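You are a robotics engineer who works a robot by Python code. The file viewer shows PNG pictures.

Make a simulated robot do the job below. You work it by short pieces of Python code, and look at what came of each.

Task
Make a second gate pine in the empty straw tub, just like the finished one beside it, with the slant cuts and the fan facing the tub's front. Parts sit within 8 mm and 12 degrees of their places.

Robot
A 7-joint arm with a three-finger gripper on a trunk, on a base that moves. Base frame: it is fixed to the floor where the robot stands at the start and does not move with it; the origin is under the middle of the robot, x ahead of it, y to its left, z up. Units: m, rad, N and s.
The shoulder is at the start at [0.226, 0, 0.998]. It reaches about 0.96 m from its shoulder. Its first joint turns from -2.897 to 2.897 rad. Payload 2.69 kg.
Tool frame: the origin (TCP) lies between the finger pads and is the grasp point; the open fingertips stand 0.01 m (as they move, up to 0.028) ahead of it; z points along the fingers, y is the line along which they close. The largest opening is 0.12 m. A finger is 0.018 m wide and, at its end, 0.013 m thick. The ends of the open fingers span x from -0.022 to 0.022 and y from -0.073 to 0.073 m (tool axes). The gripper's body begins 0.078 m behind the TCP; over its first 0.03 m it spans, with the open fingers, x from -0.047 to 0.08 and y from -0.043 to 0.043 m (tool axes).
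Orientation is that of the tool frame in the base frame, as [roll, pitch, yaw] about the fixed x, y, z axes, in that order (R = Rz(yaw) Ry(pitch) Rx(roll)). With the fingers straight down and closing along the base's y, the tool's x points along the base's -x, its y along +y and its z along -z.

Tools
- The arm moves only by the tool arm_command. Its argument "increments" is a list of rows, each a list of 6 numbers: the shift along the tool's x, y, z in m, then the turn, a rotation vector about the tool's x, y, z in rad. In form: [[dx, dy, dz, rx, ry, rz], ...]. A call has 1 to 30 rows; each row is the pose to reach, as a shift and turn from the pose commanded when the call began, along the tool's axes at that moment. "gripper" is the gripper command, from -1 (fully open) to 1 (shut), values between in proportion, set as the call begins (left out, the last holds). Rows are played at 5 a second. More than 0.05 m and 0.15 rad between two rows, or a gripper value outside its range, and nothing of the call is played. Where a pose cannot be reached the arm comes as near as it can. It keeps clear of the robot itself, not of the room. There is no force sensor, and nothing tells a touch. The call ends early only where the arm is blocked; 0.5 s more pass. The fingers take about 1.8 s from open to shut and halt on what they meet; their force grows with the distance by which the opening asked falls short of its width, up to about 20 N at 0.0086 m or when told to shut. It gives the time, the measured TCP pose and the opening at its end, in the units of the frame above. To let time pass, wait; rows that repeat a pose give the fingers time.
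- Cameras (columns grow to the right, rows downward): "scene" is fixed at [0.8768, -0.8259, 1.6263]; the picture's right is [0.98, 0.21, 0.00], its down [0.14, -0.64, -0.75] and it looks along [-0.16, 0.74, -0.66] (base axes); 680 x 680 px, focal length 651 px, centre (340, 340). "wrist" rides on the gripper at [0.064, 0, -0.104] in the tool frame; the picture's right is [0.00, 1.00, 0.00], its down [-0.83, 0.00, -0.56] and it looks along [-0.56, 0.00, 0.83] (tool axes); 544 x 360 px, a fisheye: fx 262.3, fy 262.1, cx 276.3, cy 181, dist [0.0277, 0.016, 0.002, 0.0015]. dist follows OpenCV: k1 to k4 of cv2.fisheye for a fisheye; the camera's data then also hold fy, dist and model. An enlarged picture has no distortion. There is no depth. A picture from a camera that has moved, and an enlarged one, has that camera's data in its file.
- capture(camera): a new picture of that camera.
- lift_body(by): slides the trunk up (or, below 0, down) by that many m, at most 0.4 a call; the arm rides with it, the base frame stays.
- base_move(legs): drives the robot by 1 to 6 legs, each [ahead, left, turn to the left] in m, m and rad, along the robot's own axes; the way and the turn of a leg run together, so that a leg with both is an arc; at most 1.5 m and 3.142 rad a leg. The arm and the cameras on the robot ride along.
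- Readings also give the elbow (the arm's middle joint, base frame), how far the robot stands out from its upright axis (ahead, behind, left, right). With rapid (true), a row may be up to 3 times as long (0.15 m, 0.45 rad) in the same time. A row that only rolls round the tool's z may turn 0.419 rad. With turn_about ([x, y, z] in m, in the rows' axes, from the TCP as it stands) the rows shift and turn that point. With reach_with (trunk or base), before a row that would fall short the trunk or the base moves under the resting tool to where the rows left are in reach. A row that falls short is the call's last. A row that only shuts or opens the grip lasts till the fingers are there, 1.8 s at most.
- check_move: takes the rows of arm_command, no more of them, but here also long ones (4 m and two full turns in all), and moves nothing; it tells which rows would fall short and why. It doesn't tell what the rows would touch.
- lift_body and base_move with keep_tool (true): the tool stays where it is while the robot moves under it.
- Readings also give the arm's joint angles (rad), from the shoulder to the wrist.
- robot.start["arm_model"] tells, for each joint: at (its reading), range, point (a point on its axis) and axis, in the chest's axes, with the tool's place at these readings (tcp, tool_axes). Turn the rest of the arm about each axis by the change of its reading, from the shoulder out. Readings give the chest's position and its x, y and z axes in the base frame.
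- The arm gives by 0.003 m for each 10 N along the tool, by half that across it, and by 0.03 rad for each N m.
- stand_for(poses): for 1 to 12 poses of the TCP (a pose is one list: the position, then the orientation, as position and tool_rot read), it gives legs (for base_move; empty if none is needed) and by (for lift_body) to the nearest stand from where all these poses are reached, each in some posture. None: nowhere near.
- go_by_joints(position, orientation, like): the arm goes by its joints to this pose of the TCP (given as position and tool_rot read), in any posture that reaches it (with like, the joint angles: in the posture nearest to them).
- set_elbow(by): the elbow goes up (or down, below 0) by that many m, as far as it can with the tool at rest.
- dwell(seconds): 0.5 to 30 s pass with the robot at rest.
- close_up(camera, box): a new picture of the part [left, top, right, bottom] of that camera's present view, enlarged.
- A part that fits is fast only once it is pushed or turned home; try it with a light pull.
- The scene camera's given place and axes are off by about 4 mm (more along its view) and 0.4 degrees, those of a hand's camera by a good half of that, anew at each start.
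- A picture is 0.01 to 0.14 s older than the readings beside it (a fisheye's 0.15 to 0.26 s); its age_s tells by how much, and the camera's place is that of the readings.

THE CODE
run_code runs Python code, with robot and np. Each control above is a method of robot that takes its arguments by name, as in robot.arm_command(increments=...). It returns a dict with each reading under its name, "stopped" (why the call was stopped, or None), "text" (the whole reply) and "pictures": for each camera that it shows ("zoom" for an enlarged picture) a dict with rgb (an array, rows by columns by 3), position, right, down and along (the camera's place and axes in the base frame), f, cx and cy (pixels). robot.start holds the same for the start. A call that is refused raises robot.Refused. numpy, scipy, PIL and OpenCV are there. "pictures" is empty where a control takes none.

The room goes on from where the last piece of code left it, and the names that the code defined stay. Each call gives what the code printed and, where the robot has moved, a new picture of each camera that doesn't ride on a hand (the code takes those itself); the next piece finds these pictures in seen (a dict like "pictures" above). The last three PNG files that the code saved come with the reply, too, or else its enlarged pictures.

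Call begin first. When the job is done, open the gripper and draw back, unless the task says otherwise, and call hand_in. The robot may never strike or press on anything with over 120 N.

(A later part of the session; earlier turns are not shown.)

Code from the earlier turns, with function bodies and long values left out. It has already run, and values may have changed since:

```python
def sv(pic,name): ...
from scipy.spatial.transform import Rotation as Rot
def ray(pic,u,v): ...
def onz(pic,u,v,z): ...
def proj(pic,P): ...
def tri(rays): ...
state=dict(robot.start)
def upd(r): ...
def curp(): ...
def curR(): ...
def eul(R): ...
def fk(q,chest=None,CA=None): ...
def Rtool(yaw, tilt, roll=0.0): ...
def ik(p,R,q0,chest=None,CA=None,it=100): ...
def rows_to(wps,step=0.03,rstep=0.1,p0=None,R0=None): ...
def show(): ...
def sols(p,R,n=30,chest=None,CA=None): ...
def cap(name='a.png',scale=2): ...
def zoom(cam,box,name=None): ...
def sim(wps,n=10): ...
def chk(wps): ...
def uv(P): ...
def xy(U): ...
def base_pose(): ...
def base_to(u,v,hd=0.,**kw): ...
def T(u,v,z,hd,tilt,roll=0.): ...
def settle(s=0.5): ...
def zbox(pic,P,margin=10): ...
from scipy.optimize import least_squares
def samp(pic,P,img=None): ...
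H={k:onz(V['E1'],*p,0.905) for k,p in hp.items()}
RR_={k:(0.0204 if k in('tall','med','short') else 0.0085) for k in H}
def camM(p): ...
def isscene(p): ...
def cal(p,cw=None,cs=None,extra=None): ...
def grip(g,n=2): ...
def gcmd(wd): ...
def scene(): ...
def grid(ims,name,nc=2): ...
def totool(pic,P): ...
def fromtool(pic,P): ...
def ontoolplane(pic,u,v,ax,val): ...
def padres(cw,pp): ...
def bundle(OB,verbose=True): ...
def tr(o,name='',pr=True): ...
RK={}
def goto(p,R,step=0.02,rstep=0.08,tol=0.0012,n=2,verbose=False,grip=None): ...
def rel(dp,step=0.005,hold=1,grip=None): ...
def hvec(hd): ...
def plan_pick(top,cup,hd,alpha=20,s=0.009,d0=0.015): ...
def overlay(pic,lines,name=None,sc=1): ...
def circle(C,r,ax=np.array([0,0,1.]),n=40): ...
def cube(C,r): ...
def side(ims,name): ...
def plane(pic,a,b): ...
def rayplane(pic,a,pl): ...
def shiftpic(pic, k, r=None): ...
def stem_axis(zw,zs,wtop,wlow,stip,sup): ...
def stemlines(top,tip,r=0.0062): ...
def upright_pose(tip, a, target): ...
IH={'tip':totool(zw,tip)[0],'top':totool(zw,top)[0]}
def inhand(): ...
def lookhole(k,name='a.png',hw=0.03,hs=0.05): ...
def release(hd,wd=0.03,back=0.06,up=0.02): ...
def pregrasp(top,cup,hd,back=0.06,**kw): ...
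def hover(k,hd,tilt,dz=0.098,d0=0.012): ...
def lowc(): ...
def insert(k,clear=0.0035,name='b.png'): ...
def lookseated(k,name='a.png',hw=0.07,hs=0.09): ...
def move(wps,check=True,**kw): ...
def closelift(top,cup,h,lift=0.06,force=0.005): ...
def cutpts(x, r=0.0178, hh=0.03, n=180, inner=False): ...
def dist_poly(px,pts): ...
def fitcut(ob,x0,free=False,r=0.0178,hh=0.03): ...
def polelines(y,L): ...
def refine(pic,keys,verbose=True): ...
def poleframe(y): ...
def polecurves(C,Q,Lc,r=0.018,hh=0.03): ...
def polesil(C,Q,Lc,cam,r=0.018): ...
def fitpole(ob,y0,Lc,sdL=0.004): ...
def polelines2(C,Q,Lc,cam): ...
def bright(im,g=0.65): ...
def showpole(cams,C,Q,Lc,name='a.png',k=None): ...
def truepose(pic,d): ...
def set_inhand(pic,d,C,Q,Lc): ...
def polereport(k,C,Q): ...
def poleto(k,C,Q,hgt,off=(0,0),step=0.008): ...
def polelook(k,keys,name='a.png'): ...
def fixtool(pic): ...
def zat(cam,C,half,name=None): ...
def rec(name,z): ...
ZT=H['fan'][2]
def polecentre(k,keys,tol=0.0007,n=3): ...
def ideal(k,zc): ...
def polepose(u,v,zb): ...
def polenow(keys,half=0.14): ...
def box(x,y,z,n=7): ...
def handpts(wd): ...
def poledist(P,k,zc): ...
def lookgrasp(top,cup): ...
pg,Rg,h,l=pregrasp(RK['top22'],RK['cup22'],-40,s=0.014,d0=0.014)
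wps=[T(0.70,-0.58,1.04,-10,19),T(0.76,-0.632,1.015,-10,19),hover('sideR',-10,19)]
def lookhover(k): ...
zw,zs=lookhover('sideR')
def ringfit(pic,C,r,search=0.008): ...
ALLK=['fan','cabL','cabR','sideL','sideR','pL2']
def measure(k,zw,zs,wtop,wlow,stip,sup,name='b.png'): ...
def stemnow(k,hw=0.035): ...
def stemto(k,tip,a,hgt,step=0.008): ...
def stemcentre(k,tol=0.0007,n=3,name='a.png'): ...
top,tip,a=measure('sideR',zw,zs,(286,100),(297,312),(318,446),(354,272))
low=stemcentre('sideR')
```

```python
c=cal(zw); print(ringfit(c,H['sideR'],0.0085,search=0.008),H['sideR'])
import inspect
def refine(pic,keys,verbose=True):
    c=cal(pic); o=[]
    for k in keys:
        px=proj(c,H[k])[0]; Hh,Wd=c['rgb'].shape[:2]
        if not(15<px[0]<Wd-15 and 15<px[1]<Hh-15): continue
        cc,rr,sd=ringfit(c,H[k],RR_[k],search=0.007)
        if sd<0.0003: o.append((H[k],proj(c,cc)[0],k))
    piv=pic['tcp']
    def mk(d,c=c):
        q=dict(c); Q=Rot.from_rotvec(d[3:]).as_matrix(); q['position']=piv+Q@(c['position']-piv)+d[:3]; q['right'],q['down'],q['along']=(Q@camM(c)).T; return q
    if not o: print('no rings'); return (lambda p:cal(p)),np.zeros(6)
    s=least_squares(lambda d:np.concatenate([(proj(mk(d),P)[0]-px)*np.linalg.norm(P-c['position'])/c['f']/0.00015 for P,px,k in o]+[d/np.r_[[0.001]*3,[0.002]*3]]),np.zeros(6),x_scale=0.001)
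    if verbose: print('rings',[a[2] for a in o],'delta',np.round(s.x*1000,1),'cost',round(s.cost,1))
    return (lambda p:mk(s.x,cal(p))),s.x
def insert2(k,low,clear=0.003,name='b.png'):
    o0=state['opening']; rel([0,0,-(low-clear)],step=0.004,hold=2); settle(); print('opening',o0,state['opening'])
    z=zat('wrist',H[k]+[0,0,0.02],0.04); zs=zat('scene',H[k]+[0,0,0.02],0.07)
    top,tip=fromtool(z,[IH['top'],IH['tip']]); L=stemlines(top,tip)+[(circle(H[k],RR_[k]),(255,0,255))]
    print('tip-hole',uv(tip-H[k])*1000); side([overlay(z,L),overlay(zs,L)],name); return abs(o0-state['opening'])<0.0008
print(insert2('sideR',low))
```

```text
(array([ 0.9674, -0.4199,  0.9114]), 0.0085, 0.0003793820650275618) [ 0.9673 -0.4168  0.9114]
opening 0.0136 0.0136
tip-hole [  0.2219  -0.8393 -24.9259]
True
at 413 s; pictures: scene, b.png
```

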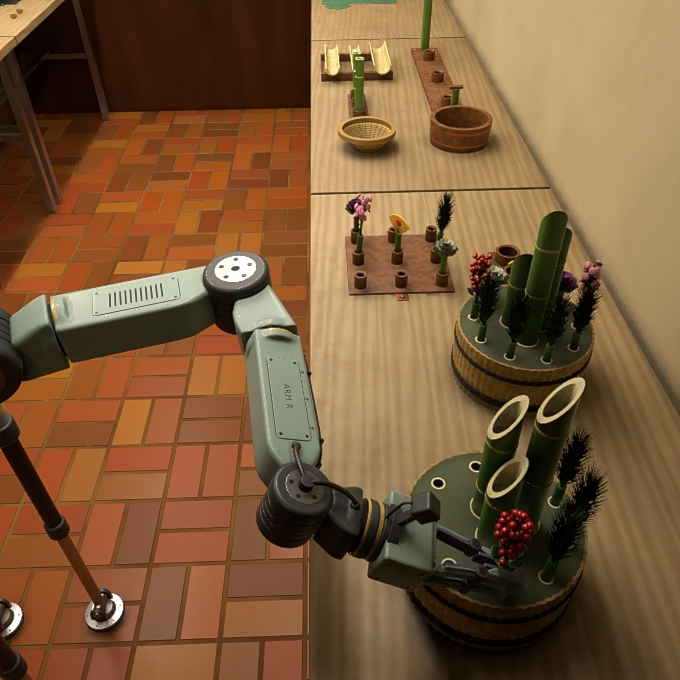

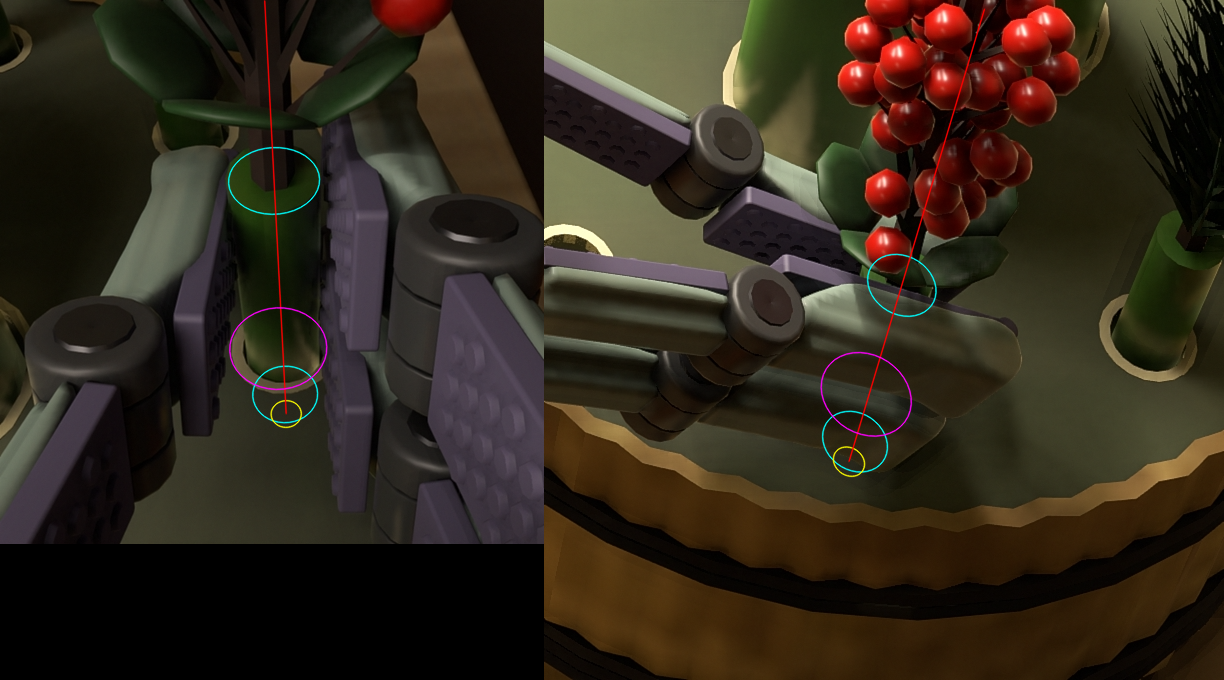

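```python
def ringfit(pic,C,r,search=0.008):
    img=pic['rgb'].astype(float); g=img[...,0]+0.5*img[...,1]-0.5*np.clip(img[...,2]-img[...,1],0,None)*4
    an=np.linspace(0,2*np.pi,60,endpoint=False); D=np.stack([np.cos(an),np.sin(an),0*an],1)
    o=np.arange(-search,search+1e-9,0.0004); G=np.stack(np.meshgrid(o,o,[0.]),-1).reshape(-1,3)
    S=lambda rr:samp(pic,C+G[:,None,:]+rr*D[None],g)
    sc=np.clip(S(r)-np.maximum(S(r-0.002),S(r+0.0022)),0,None).mean(1); c=C+G[np.argmax(sc)]
    for it in range(3):
        rr=np.linspace(r-0.0024,r+0.0027,35)
        pr=samp(pic,c+rr[None,:,None]*D[:,None,:],g)
        base=np.maximum(pr[:,:3].mean(1),pr[:,-3:].mean(1)); con=pr.max(1)-base
        wgt=np.clip(pr-(base+con/2)[:,None],0,None); wb=(wgt>0); w2=np.minimum(wgt,con[:,None]*0.25)
        wid=wb.sum(1)*(rr[1]-rr[0]); rm=(w2*rr).sum(1)/np.maximum(w2.sum(1),1e-9)
        ok=(con>max(25,0.45*np.percentile(con,90)))&(wid>0.0014)&(wid<0.0032)
        if ok.sum()<18: return c,r,1.0
        s=least_squares(lambda x:np.r_[(D[:,:2]@x[:2]+r+x[2]-rm)[ok]*1000,x[2]*500],[0,0,0],loss='soft_l1',f_scale=0.1).x
        c=c+np.r_[s[:2],0]
    e=(D[:,:2]@s[:2]+r+s[2]-rm)[ok]
    return c,r+s[2],float(np.median(np.abs(e)))*1.2
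print(ringfit(cal(zw),H['sideR'],0.0085,search=0.008))
release(-10,wd=0.028); zw,zs=lookseated('sideR')
```

```text
(array([ 0.9674, -0.4199,  0.9114]), np.float64(0.008194956749958135), 2.479590356054412e-05)
at 417 s; pictures: scene, a.png
```

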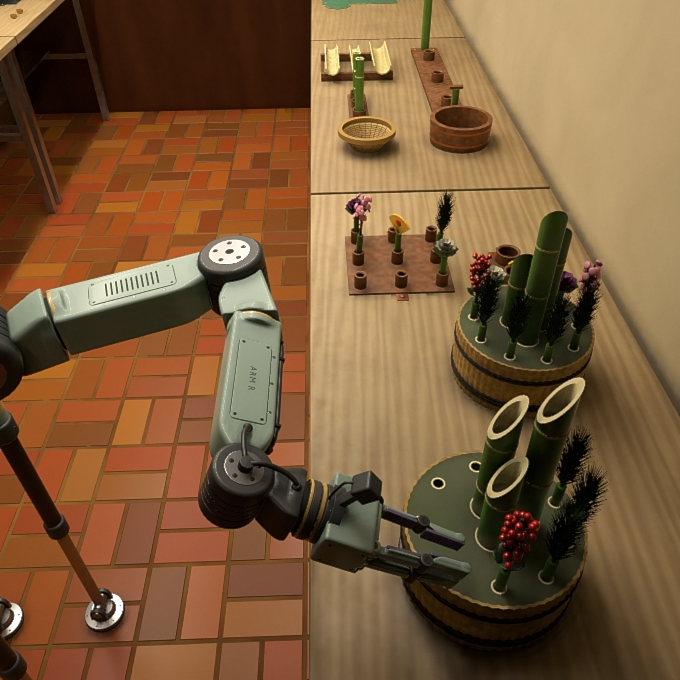

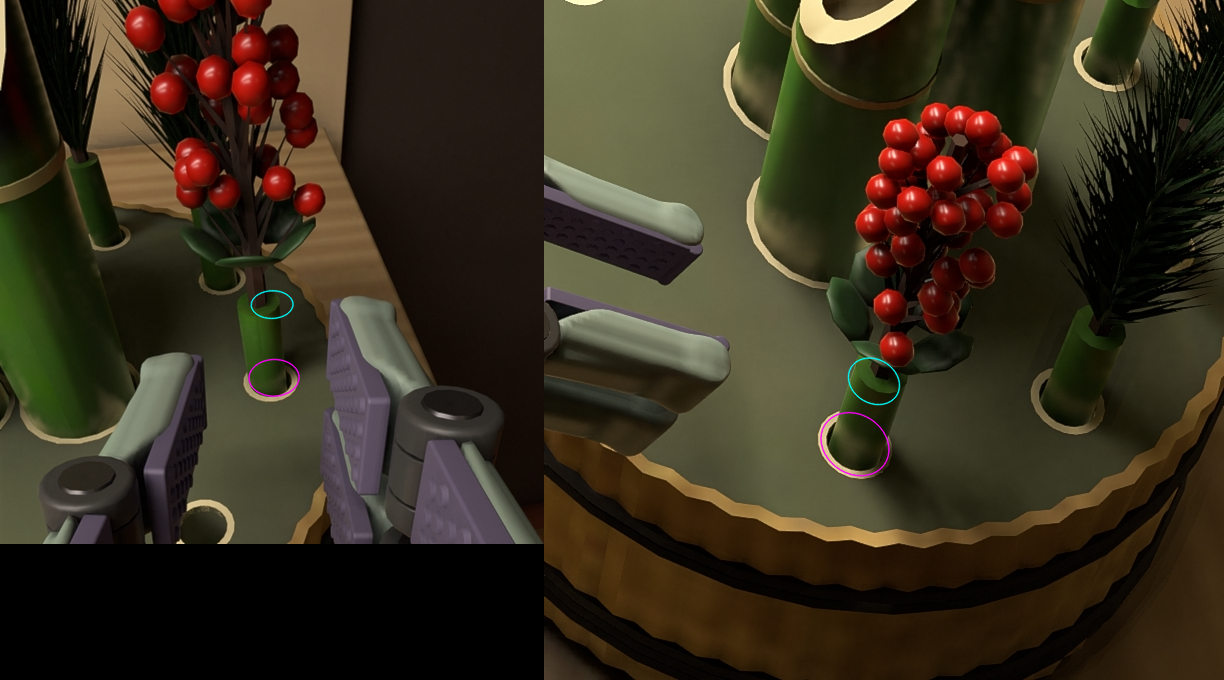

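```python
wps=[T(0.70,-0.61,1.02,-10,20),T(0.67,-0.40,1.10,-20,22)]
sim(wps); move(wps,grip=gcmd(0.032))
base_to(-0.0,0.15); print(uv(curp()))
pg,Rg,h,l=pregrasp(RK['top21'],RK['cup21'],-62,s=0.014,d0=0.014)
wps=[T(0.78,0.28,1.08,-55,25),(pg-0.08*h+[0,0,0.05],Rg)]
sim(wps); move(wps)
goto(pg-0.05*h+[0,0,0.005],Rg,verbose=True,n=1); settle()
zw,zs=lookgrasp(RK['top21'],RK['cup21']); cap('b.png')
```

```text
[-0.4881  1.703   1.4559  2.2163  2.6178  1.5641 -1.5562] 0.0 [ 0.5427 -0.0802  1.0901]
[-1.2554  1.6236  1.0801  2.4009  2.0903  1.0787 -0.9793] 0.0 [0.3099 0.0617 1.0743]
err mm [ 0.8487  1.3222 -2.5   ] deg [-0.0667  0.1116  0.1661]
t 419.8 p [ 0.7485 -0.2221  1.0975] rot [ 3.138 -1.185 -0.095] open 0.0317 q [-1.25   1.607  1.079  2.407  2.1    1.096 -0.979] elbow [0.3133, 0.0625, 1.0691] base [0.0334, -0.3473, 0.25]
base uv [0.0015 0.1541 0.    ] 0.15307557425933935 stopped None
[0.7222 0.1035 1.097 ]
grasp [0.8893 0.1745 0.8706] lean 5.155911916655103
[-1.2932  1.3723  0.9901  1.6418  1.0655  1.2336  0.6317] 0.0 [0.2224 0.5619 0.9869]
[-1.1148  1.1831  1.1302  1.4146  1.1384  1.2111  0.9676] 0.0 [0.2837 0.5314 0.9167]
err mm [-0.4453  0.8563  2.057 ] deg [-0.4041 -0.1537  0.1312]
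t 427.3 p [0.7651 0.4474 0.9227] rot [ 3.135 -1.139 -0.826] open 0.0317 q [-1.105  1.169  1.108  1.414  1.155  1.222  0.958] elbow [0.2845, 0.5306, 0.9105] base [-0.0346, 0.1496, 0.255]
goto err mm [-1.   0.4  1.9] deg [-0.05 -0.03 -0.07]
cup in tool [-0.0127 -0.0004  0.0718] top in tool [ 0.0289 -0.0031  0.0579] low corner z 0.8453151559531487
at 430 s; pictures: scene, a.png, b.png
```

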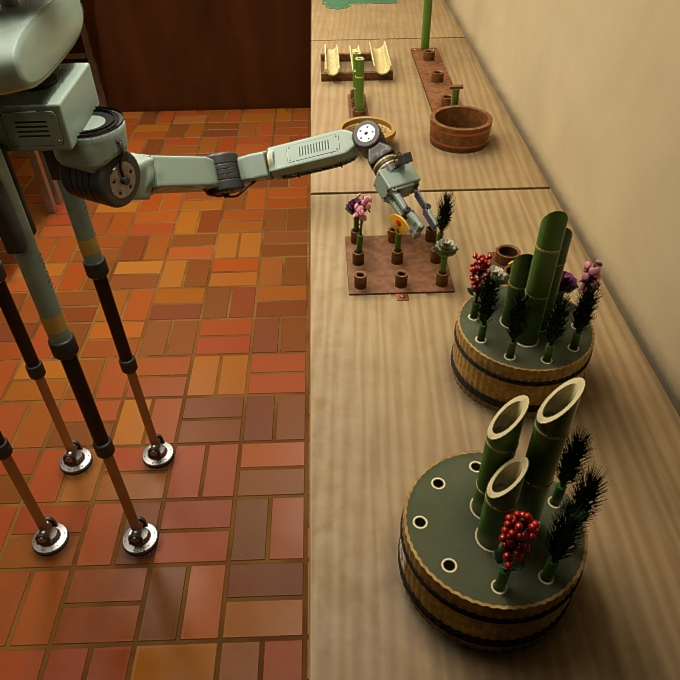

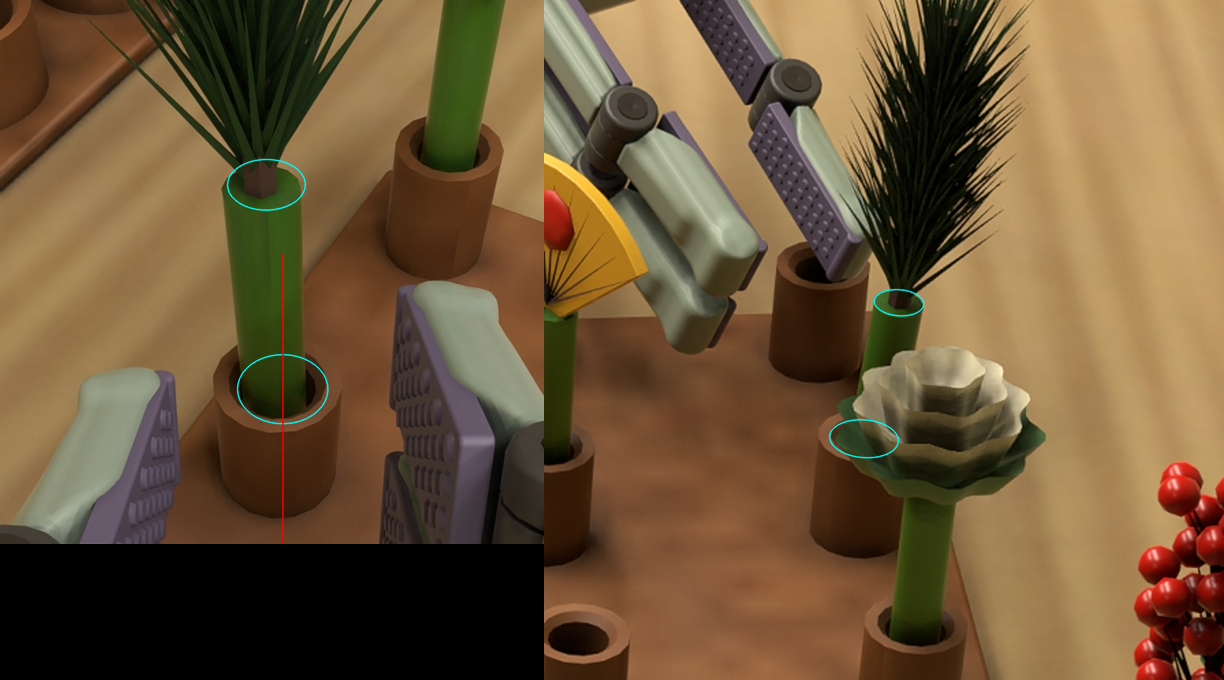

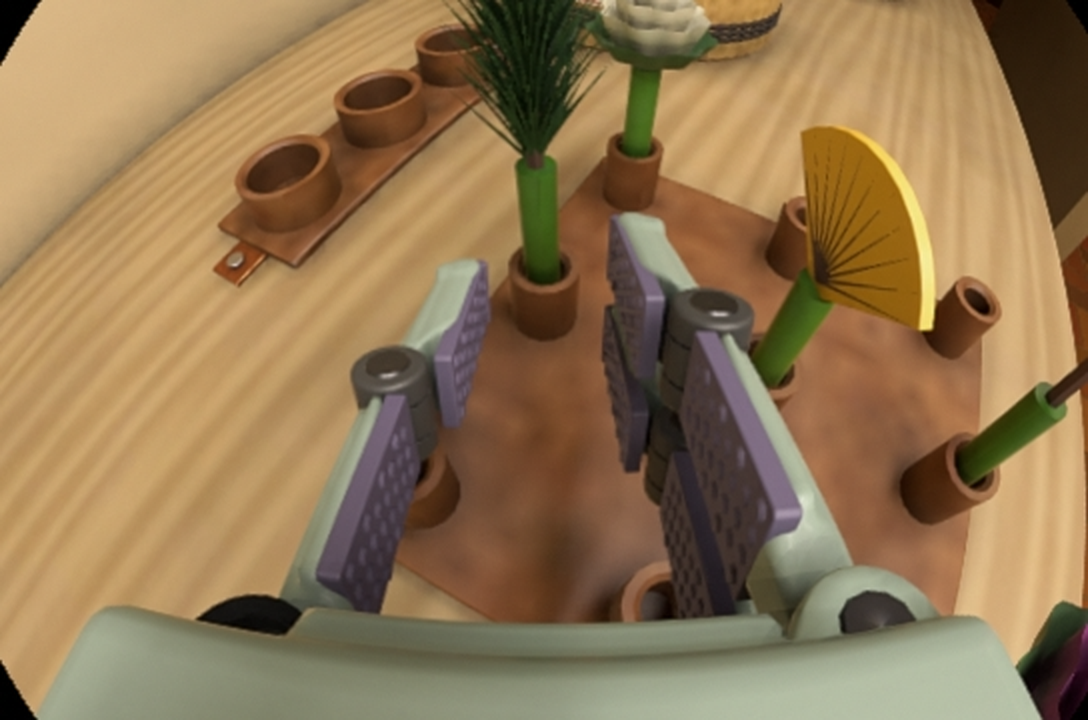

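```python
rec('FanB',zat('wrist',xy([0.808,0.165,0.885]),0.05,'b.png'))
rec('WhB',zat('wrist',xy([0.893,0.08,0.87]),0.05,'c.png'))
goto(pg+0.0007*l,Rg,step=0.01,verbose=True,n=1); settle()
zw,zs=lookgrasp(RK['top21'],RK['cup21'])
```

```text
goto err mm [-0.4 -0.1 -0. ] deg [ 0.03  0.05 -0.07]
cup in tool [-0.0282  0.0006  0.0232] top in tool [ 0.0133 -0.002   0.0092] low corner z 0.8387486829632468
at 432 s; pictures: scene, b.png, c.png, a.png
```

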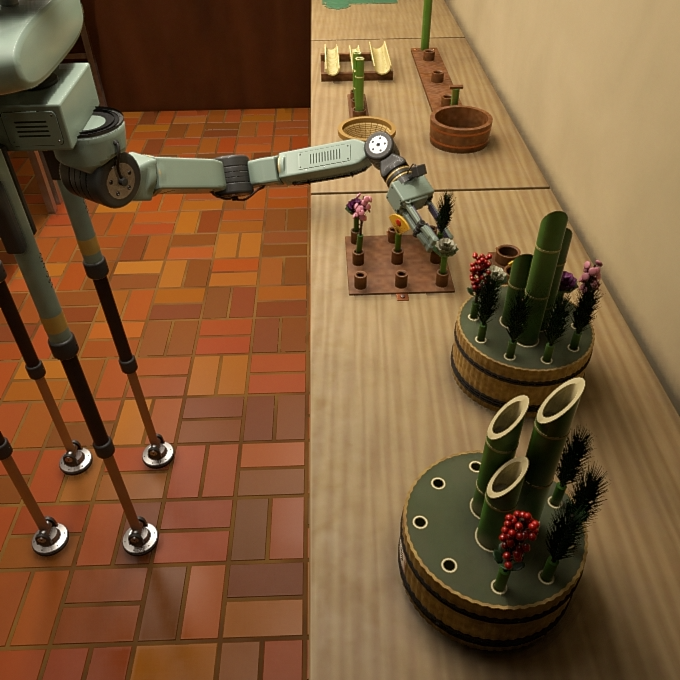

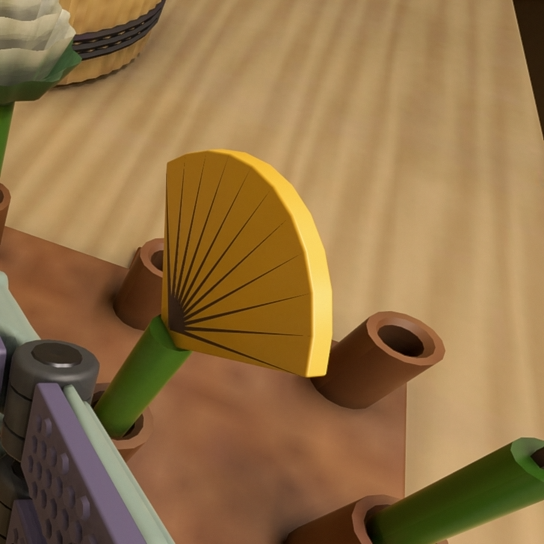

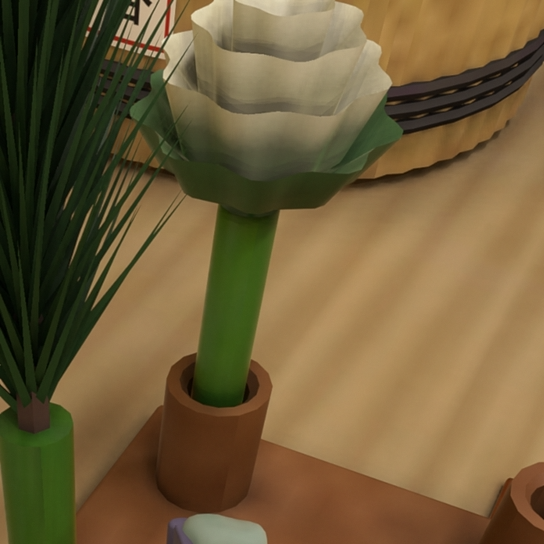

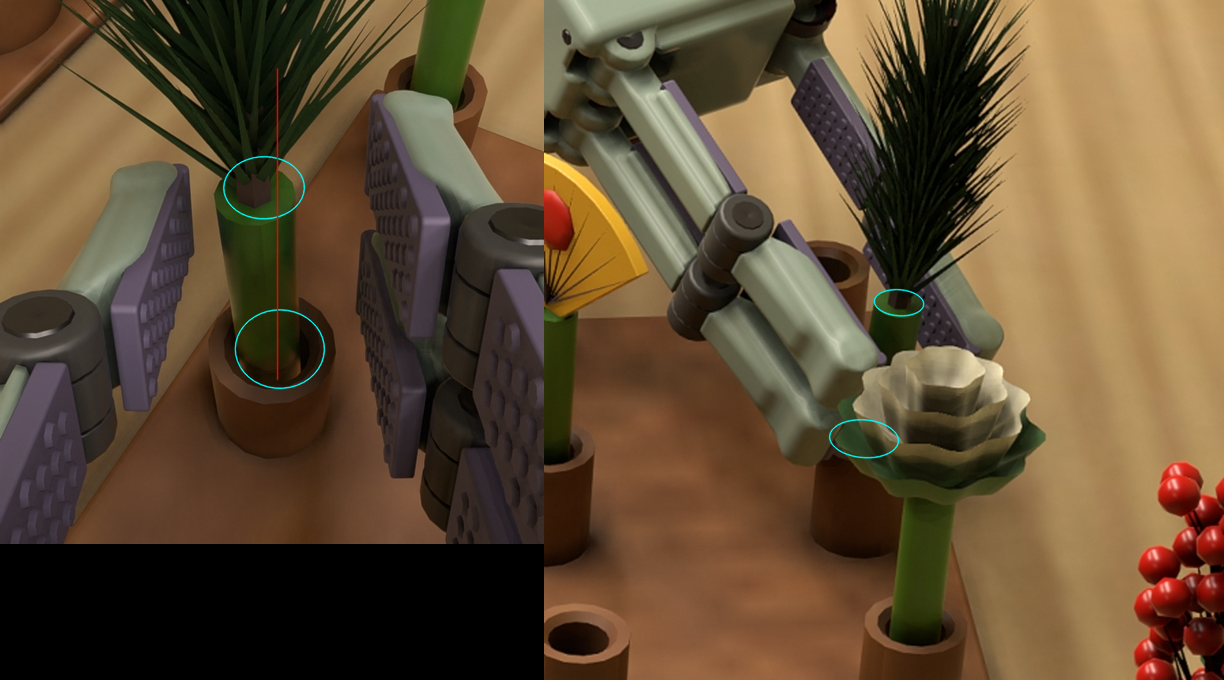

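```python
rel(0.0012*l,hold=2)
zw,zs=closelift(RK['top21'],RK['cup21'],h)
```

```text
0.014
0.014
at 439 s; pictures: scene, a.png
```

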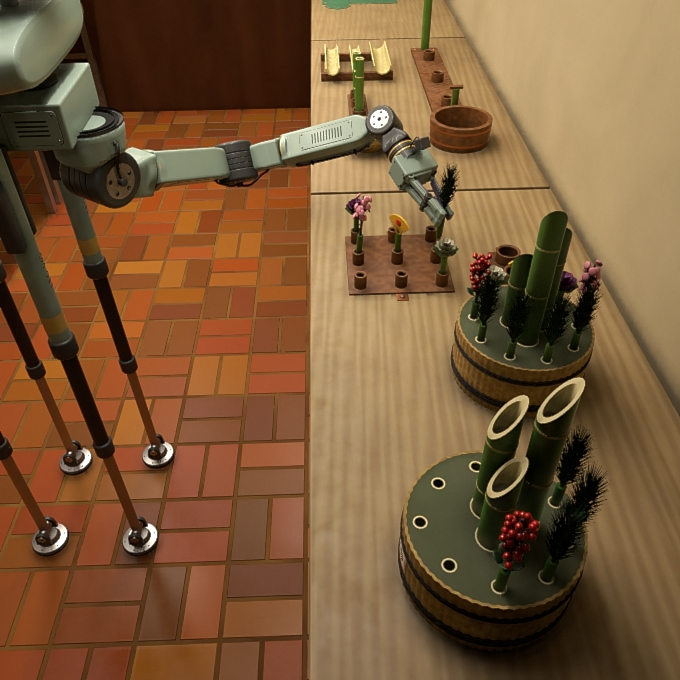

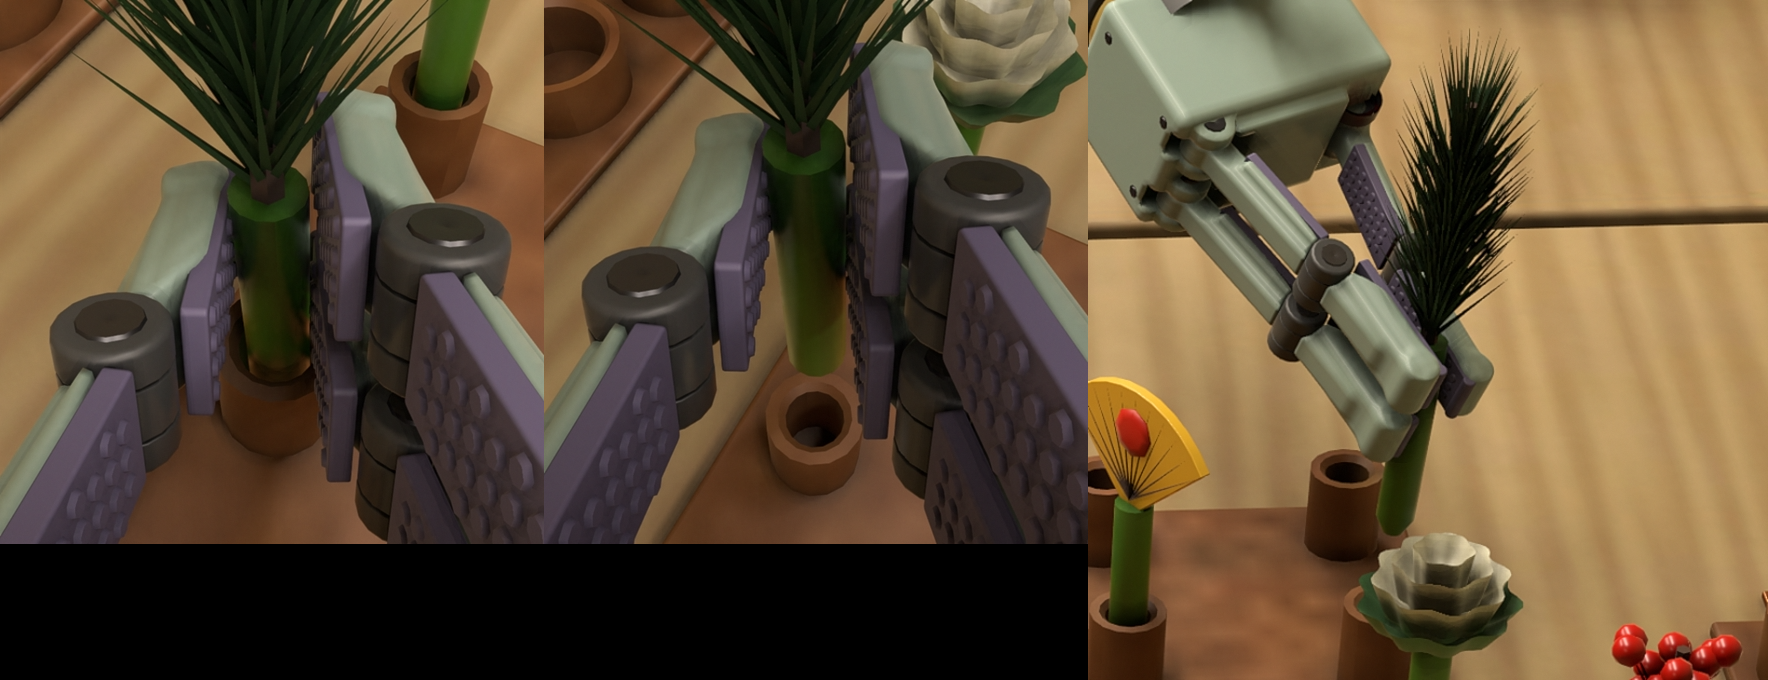

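```python
wps=[(curp()-0.02*h+[0,0,0.08],curR()),T(0.85,0.20,1.11,-50,22),T(0.72,0.12,1.10,-25,20)]
sim(wps); move(wps,step=0.025)
base_to(-0.05,-0.30)
wps=[T(0.72,-0.44,1.04,-30,19),hover('cabL',-30,19)]
sim(wps); move(wps,step=0.025); settle(); print(state['opening'])
zw,zs=lookhover('cabL')
```

```text
[-0.9648  1.3283  1.0524  1.3716  1.1421  1.1883  0.8035] 0.0001 [0.3346 0.5287 0.9689]
[-1.1024  1.4407  1.0099  1.6127  1.2215  1.0347  0.4323] 0.0 [0.2896 0.5523 1.0102]
[-1.3585  1.6007  1.1014  2.3926  2.0111  0.9086 -0.837 ] 0.0 [0.2005 0.5681 1.0651]
err mm [0.0362 1.1452 0.1   ] deg [-0.2256  0.1419  0.2673]
t 443.0 p [0.6686 0.2941 1.1001] rot [ 3.129 -1.22  -0.172] open 0.014 q [-1.354  1.587  1.096  2.388  2.004  0.918 -0.826] elbow [0.1998, 0.567, 1.0599] base [-0.0346, 0.1496, 0.255]
base uv [-0.0509 -0.2913  0.    ] 0.19477167975709023 stopped None
[-1.0094  1.5204  1.3109  2.2895  2.3804  0.9365 -0.9875] 0.0 [0.384  0.0939 1.0303]
[-0.8151  1.4804  1.3897  2.0953  2.5095  0.9085 -1.0032] 0.0 [0.4456 0.0591 1.0133]
err mm [-0.3556  0.0666  2.3976] deg [ 0.0909 -0.1941 -0.1178]
t 449.6 p [ 0.8735 -0.2838  1.0118] rot [-3.134 -1.242 -0.285] open 0.014 q [-0.817  1.492  1.381  2.098  2.498  0.911 -1.002] elbow [0.4464, 0.0592, 1.0151] base [0.026, -0.2953, 0.252]
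0.014
at 450 s; pictures: scene, a.png
```

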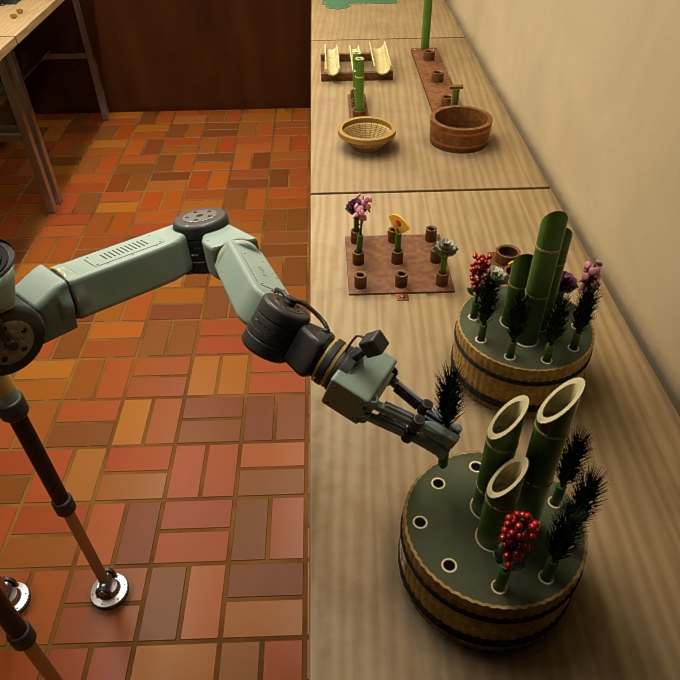

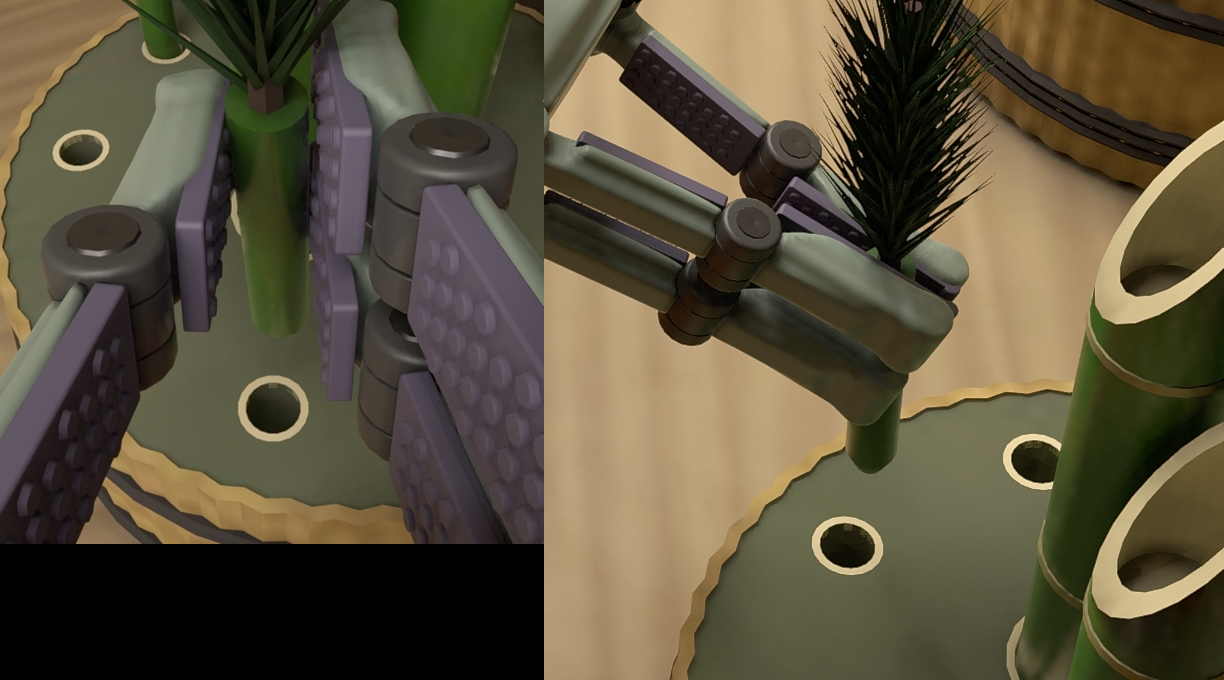

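```python
top,tip,a=measure('cabL',zw,zs,(267,104),(277,315),(326,464),(346,266))
assert a[2]>0.99
p,R=upright_pose(tip,a,H['pL2']+[0,0,0.03])
def poleclear(p,R,wd):
    P=p+handpts(wd)@R.T; return [round(poledist(P,k,z_)*1000,1) for k,z_ in(('short',1.03),('med',1.08),('tall',1.13))]
print(poleclear(p,R,0.03),poleclear(p-[0,0,0.06],R,0.03))
h,l=hvec(-30)
wps=[(p-0.11*h,R),(p,R)]; print([poleclear(*w_,0.014) for w_ in wps],uv(wps[0][0]),uv(curp()))
move(wps,step=0.012,verbose=False); settle()
top,tip,a,c,low,s_=stemnow('pL2',0.045)
stemto('pL2',tip,a,0.005); low=stemcentre('pL2')
```

```text
rings ['cabL'] delta [-0.2 -0.3 -0.1 -0.1  0.1 -0. ] cost 0.1
L 0.0709 axis [-1.3034  2.2681] tip-hole [ 2.171  -2.6149 37.0488]
[-0.0548  0.0009  0.035 ] [ 0.0114 -0.0009  0.0094]
[np.float64(59.6), np.float64(19.1), np.float64(23.2)] [np.float64(59.6), np.float64(19.1), np.float64(23.2)]
[[np.float64(104.2), np.float64(64.1), np.float64(104.8)], [np.float64(67.4), np.float64(27.1), np.float64(31.2)]] [ 0.7922 -0.4238  1.0054] [ 0.7772 -0.4893  1.0119]
rings ['pL2'] delta [ 0.1  1.1 -0.1  0.4 -0.   0.1] cost 0.6
tip-hole [-0.8 -0.3 26.4] axis [0.2 0. ] finger clearance 59.1
rings ['pL2'] delta [-0.8 -0.  -0.4 -0.   0.2 -0. ] cost 0.4
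tip-hole [0.8 0.4 7.6] axis [ 0.3 -0.1] finger clearance 40.2
rings ['pL2'] delta [-0.8 -0.  -0.4  0.   0.2 -0. ] cost 0.4
tip-hole [0.8 0.4 7.5] axis [ 0.3 -0.1] finger clearance 40.1
rings ['pL2'] delta [ 0.8  0.3  0.3  0.1 -0.2  0. ] cost 0.4
tip-hole [0.2 0.2 6.5] axis [ 0.3 -0. ] finger clearance 39.1
at 459 s; pictures: scene, b.png, a.png
```

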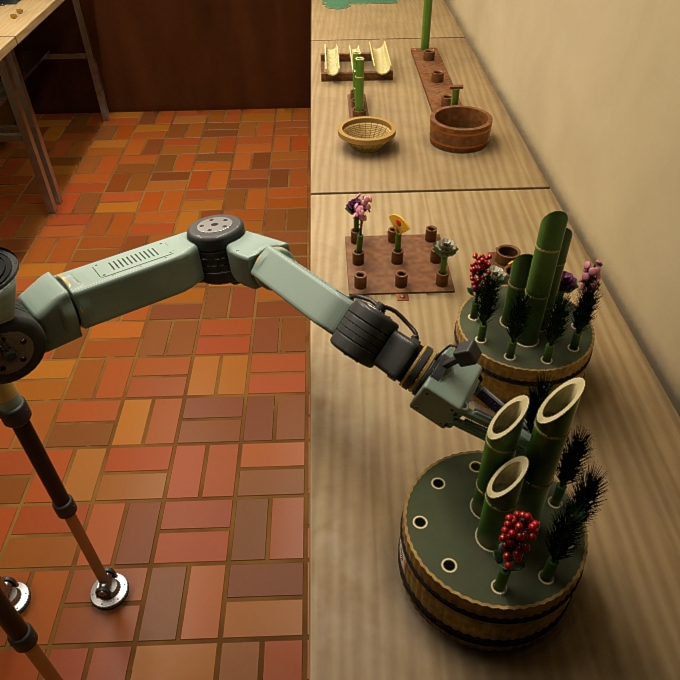

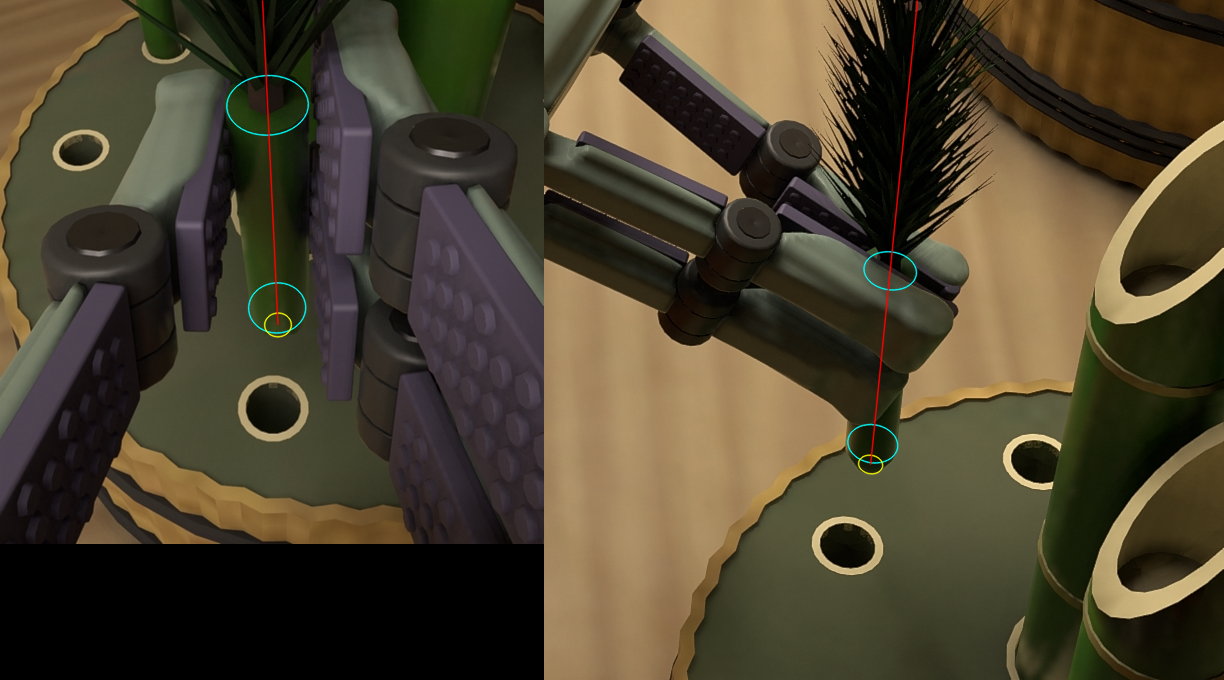

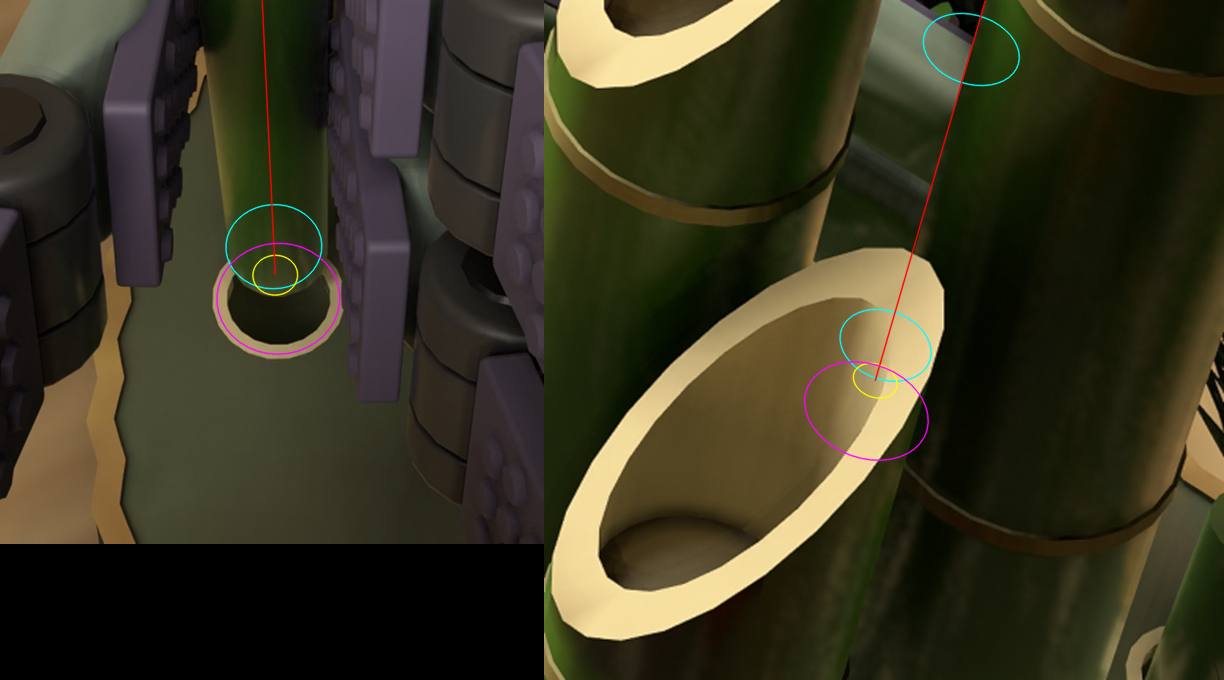

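```python
rel([0,0,-0.013],step=0.003,hold=2); settle()
top,tip,a,c,low,s_=stemnow('pL2',0.045)
L=stemlines(top,tip); overlay(c,L,'a.png')
e=tip-H['pL2']; assert np.hypot(e[0],e[1])<0.0015 and abs(state['opening']-0.014)<0.0008
print(insert2('pL2',low))
```

```text
rings ['pL2'] delta [-0.9  0.3 -0.5  0.1  0.2  0. ] cost 0.6
tip-hole [-1.1 -0.  -5. ] axis [ 0.2 -0. ] finger clearance 27.6
opening 0.014 0.014
tip-hole [ -0.0723  -0.7007 -29.5109]
True
at 464 s; pictures: scene, a.png, b.png
```

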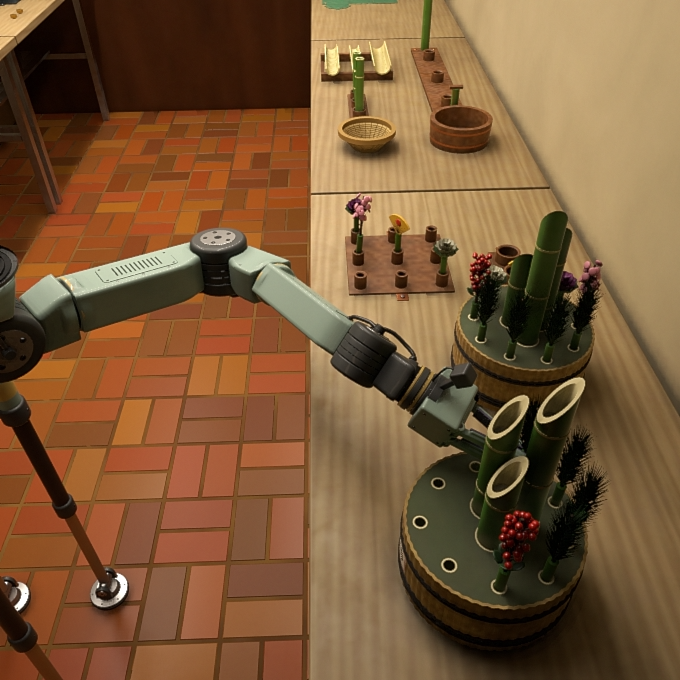

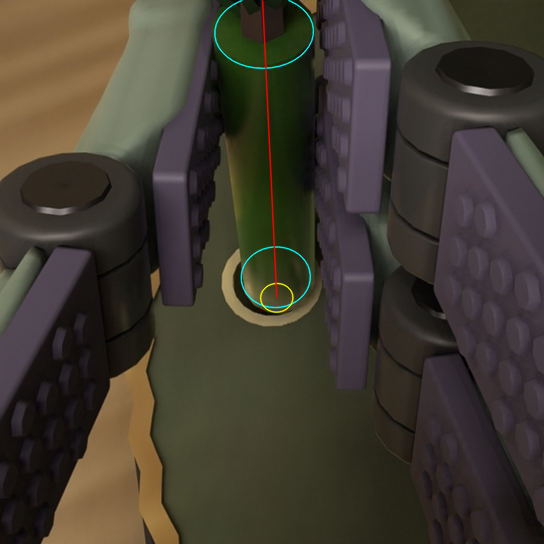

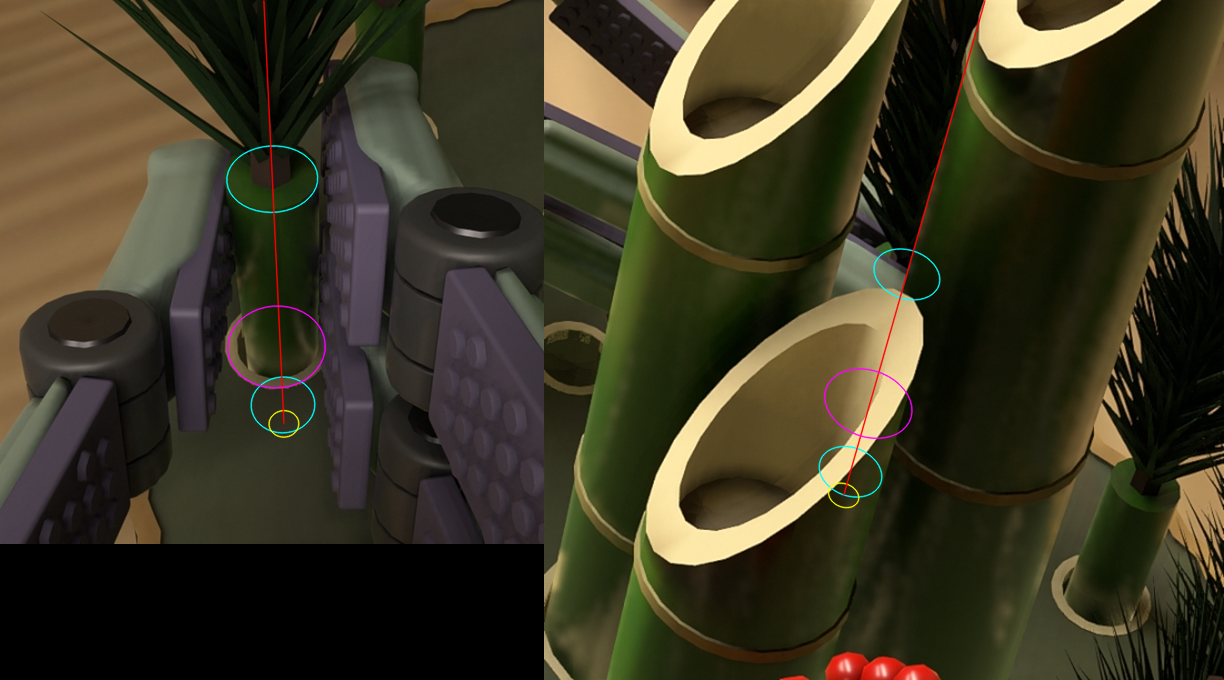

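```python
release(-30,wd=0.028); zw,zs=lookseated('pL2','b.png')
RK['top01']=tr([('A0y',446,299),('R5a',459,270),('FanB',530,457)],'top01')
RK['cup01']=tr([('R5a',450,343),('R5b',50,343),('FanB',397,527),('R5',281,396)],'cup01')
RK['cup01']=xy([0.724,0.167,0.836]) 
wps=[T(0.76,-0.41,1.02,-30,20),T(0.66,-0.3,1.08,-20,22)]
sim(wps); move(wps,grip=gcmd(0.032))
base_to(-0.08,-0.05); print(uv(curp()))
pg,Rg,h,l=pregrasp(RK['top01'],RK['cup01'],-5,s=0.012,d0=0.014)
wps=[T(0.62,0.10,1.03,-10,25),(pg-0.09*h+[0,0,0.05],Rg)]
sim(wps); move(wps)
goto(pg-0.055*h+[0,0,0.005],Rg,verbose=True,n=1); settle()
zw,zs=lookgrasp(RK['top01'],RK['cup01'])
```

```text
top01 [0.73   0.1653 0.8765] [1.1 0.4 1.1]
cup01 [0.7251 0.1666 0.8356] [0.6 1.3 1.6 0.3]
[-1.0396  1.5464  1.339   2.1648  2.2877  0.8148 -0.8745] 0.0 [0.3741 0.0985 1.0232]
[-1.4191  1.6296  1.0935  2.4181  2.005   0.9536 -0.8894] 0.0 [0.2371 0.1217 1.0612]
err mm [-1.4261 -0.9693 -2.1   ] deg [-0.1157 -0.1714 -0.0018]
t 469.8 p [ 0.712  -0.1299  1.0779] rot [ 3.137 -1.19  -0.097] open 0.0323 q [-1.428  1.632  1.089  2.424  2.     0.949 -0.892] elbow [0.2357, 0.1224, 1.0598] base [0.0261, -0.2953, 0.252]
base uv [-0.08   -0.0487  0.    ] 0.5435628364707359 stopped None
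[ 0.6286 -0.0541  1.0776]
grasp [0.7162 0.1677 0.8708] lean 6.789366112412888
[-1.7326  1.5116  1.1841  2.3604  1.8943  0.8771 -0.5951] 0.0 [0.0369 0.3332 1.0109]
[-1.8447  1.3487  1.4436  2.2894  2.0753  0.7739 -0.4571] 0.0 [0.0054 0.3123 0.944 ]
err mm [0.0733 1.7435 2.3607] deg [-0.0733  0.0335  0.0639]
t 475.5 p [0.5644 0.3256 0.9232] rot [ 3.139 -1.103  0.164] open 0.0323 q [-1.843  1.34   1.44   2.29   2.08   0.782 -0.457] elbow [0.0079, 0.3149, 0.9447] base [-0.0623, -0.0642, 0.261]
goto err mm [0.1 2.6 1.9] deg [-0.11  0.09 -0.33]
cup in tool [-0.0085  0.0018  0.0753] top in tool [0.0305 0.003  0.0626] low corner z 0.8451941884927726
at 478 s; pictures: scene, b.png, a.png
```

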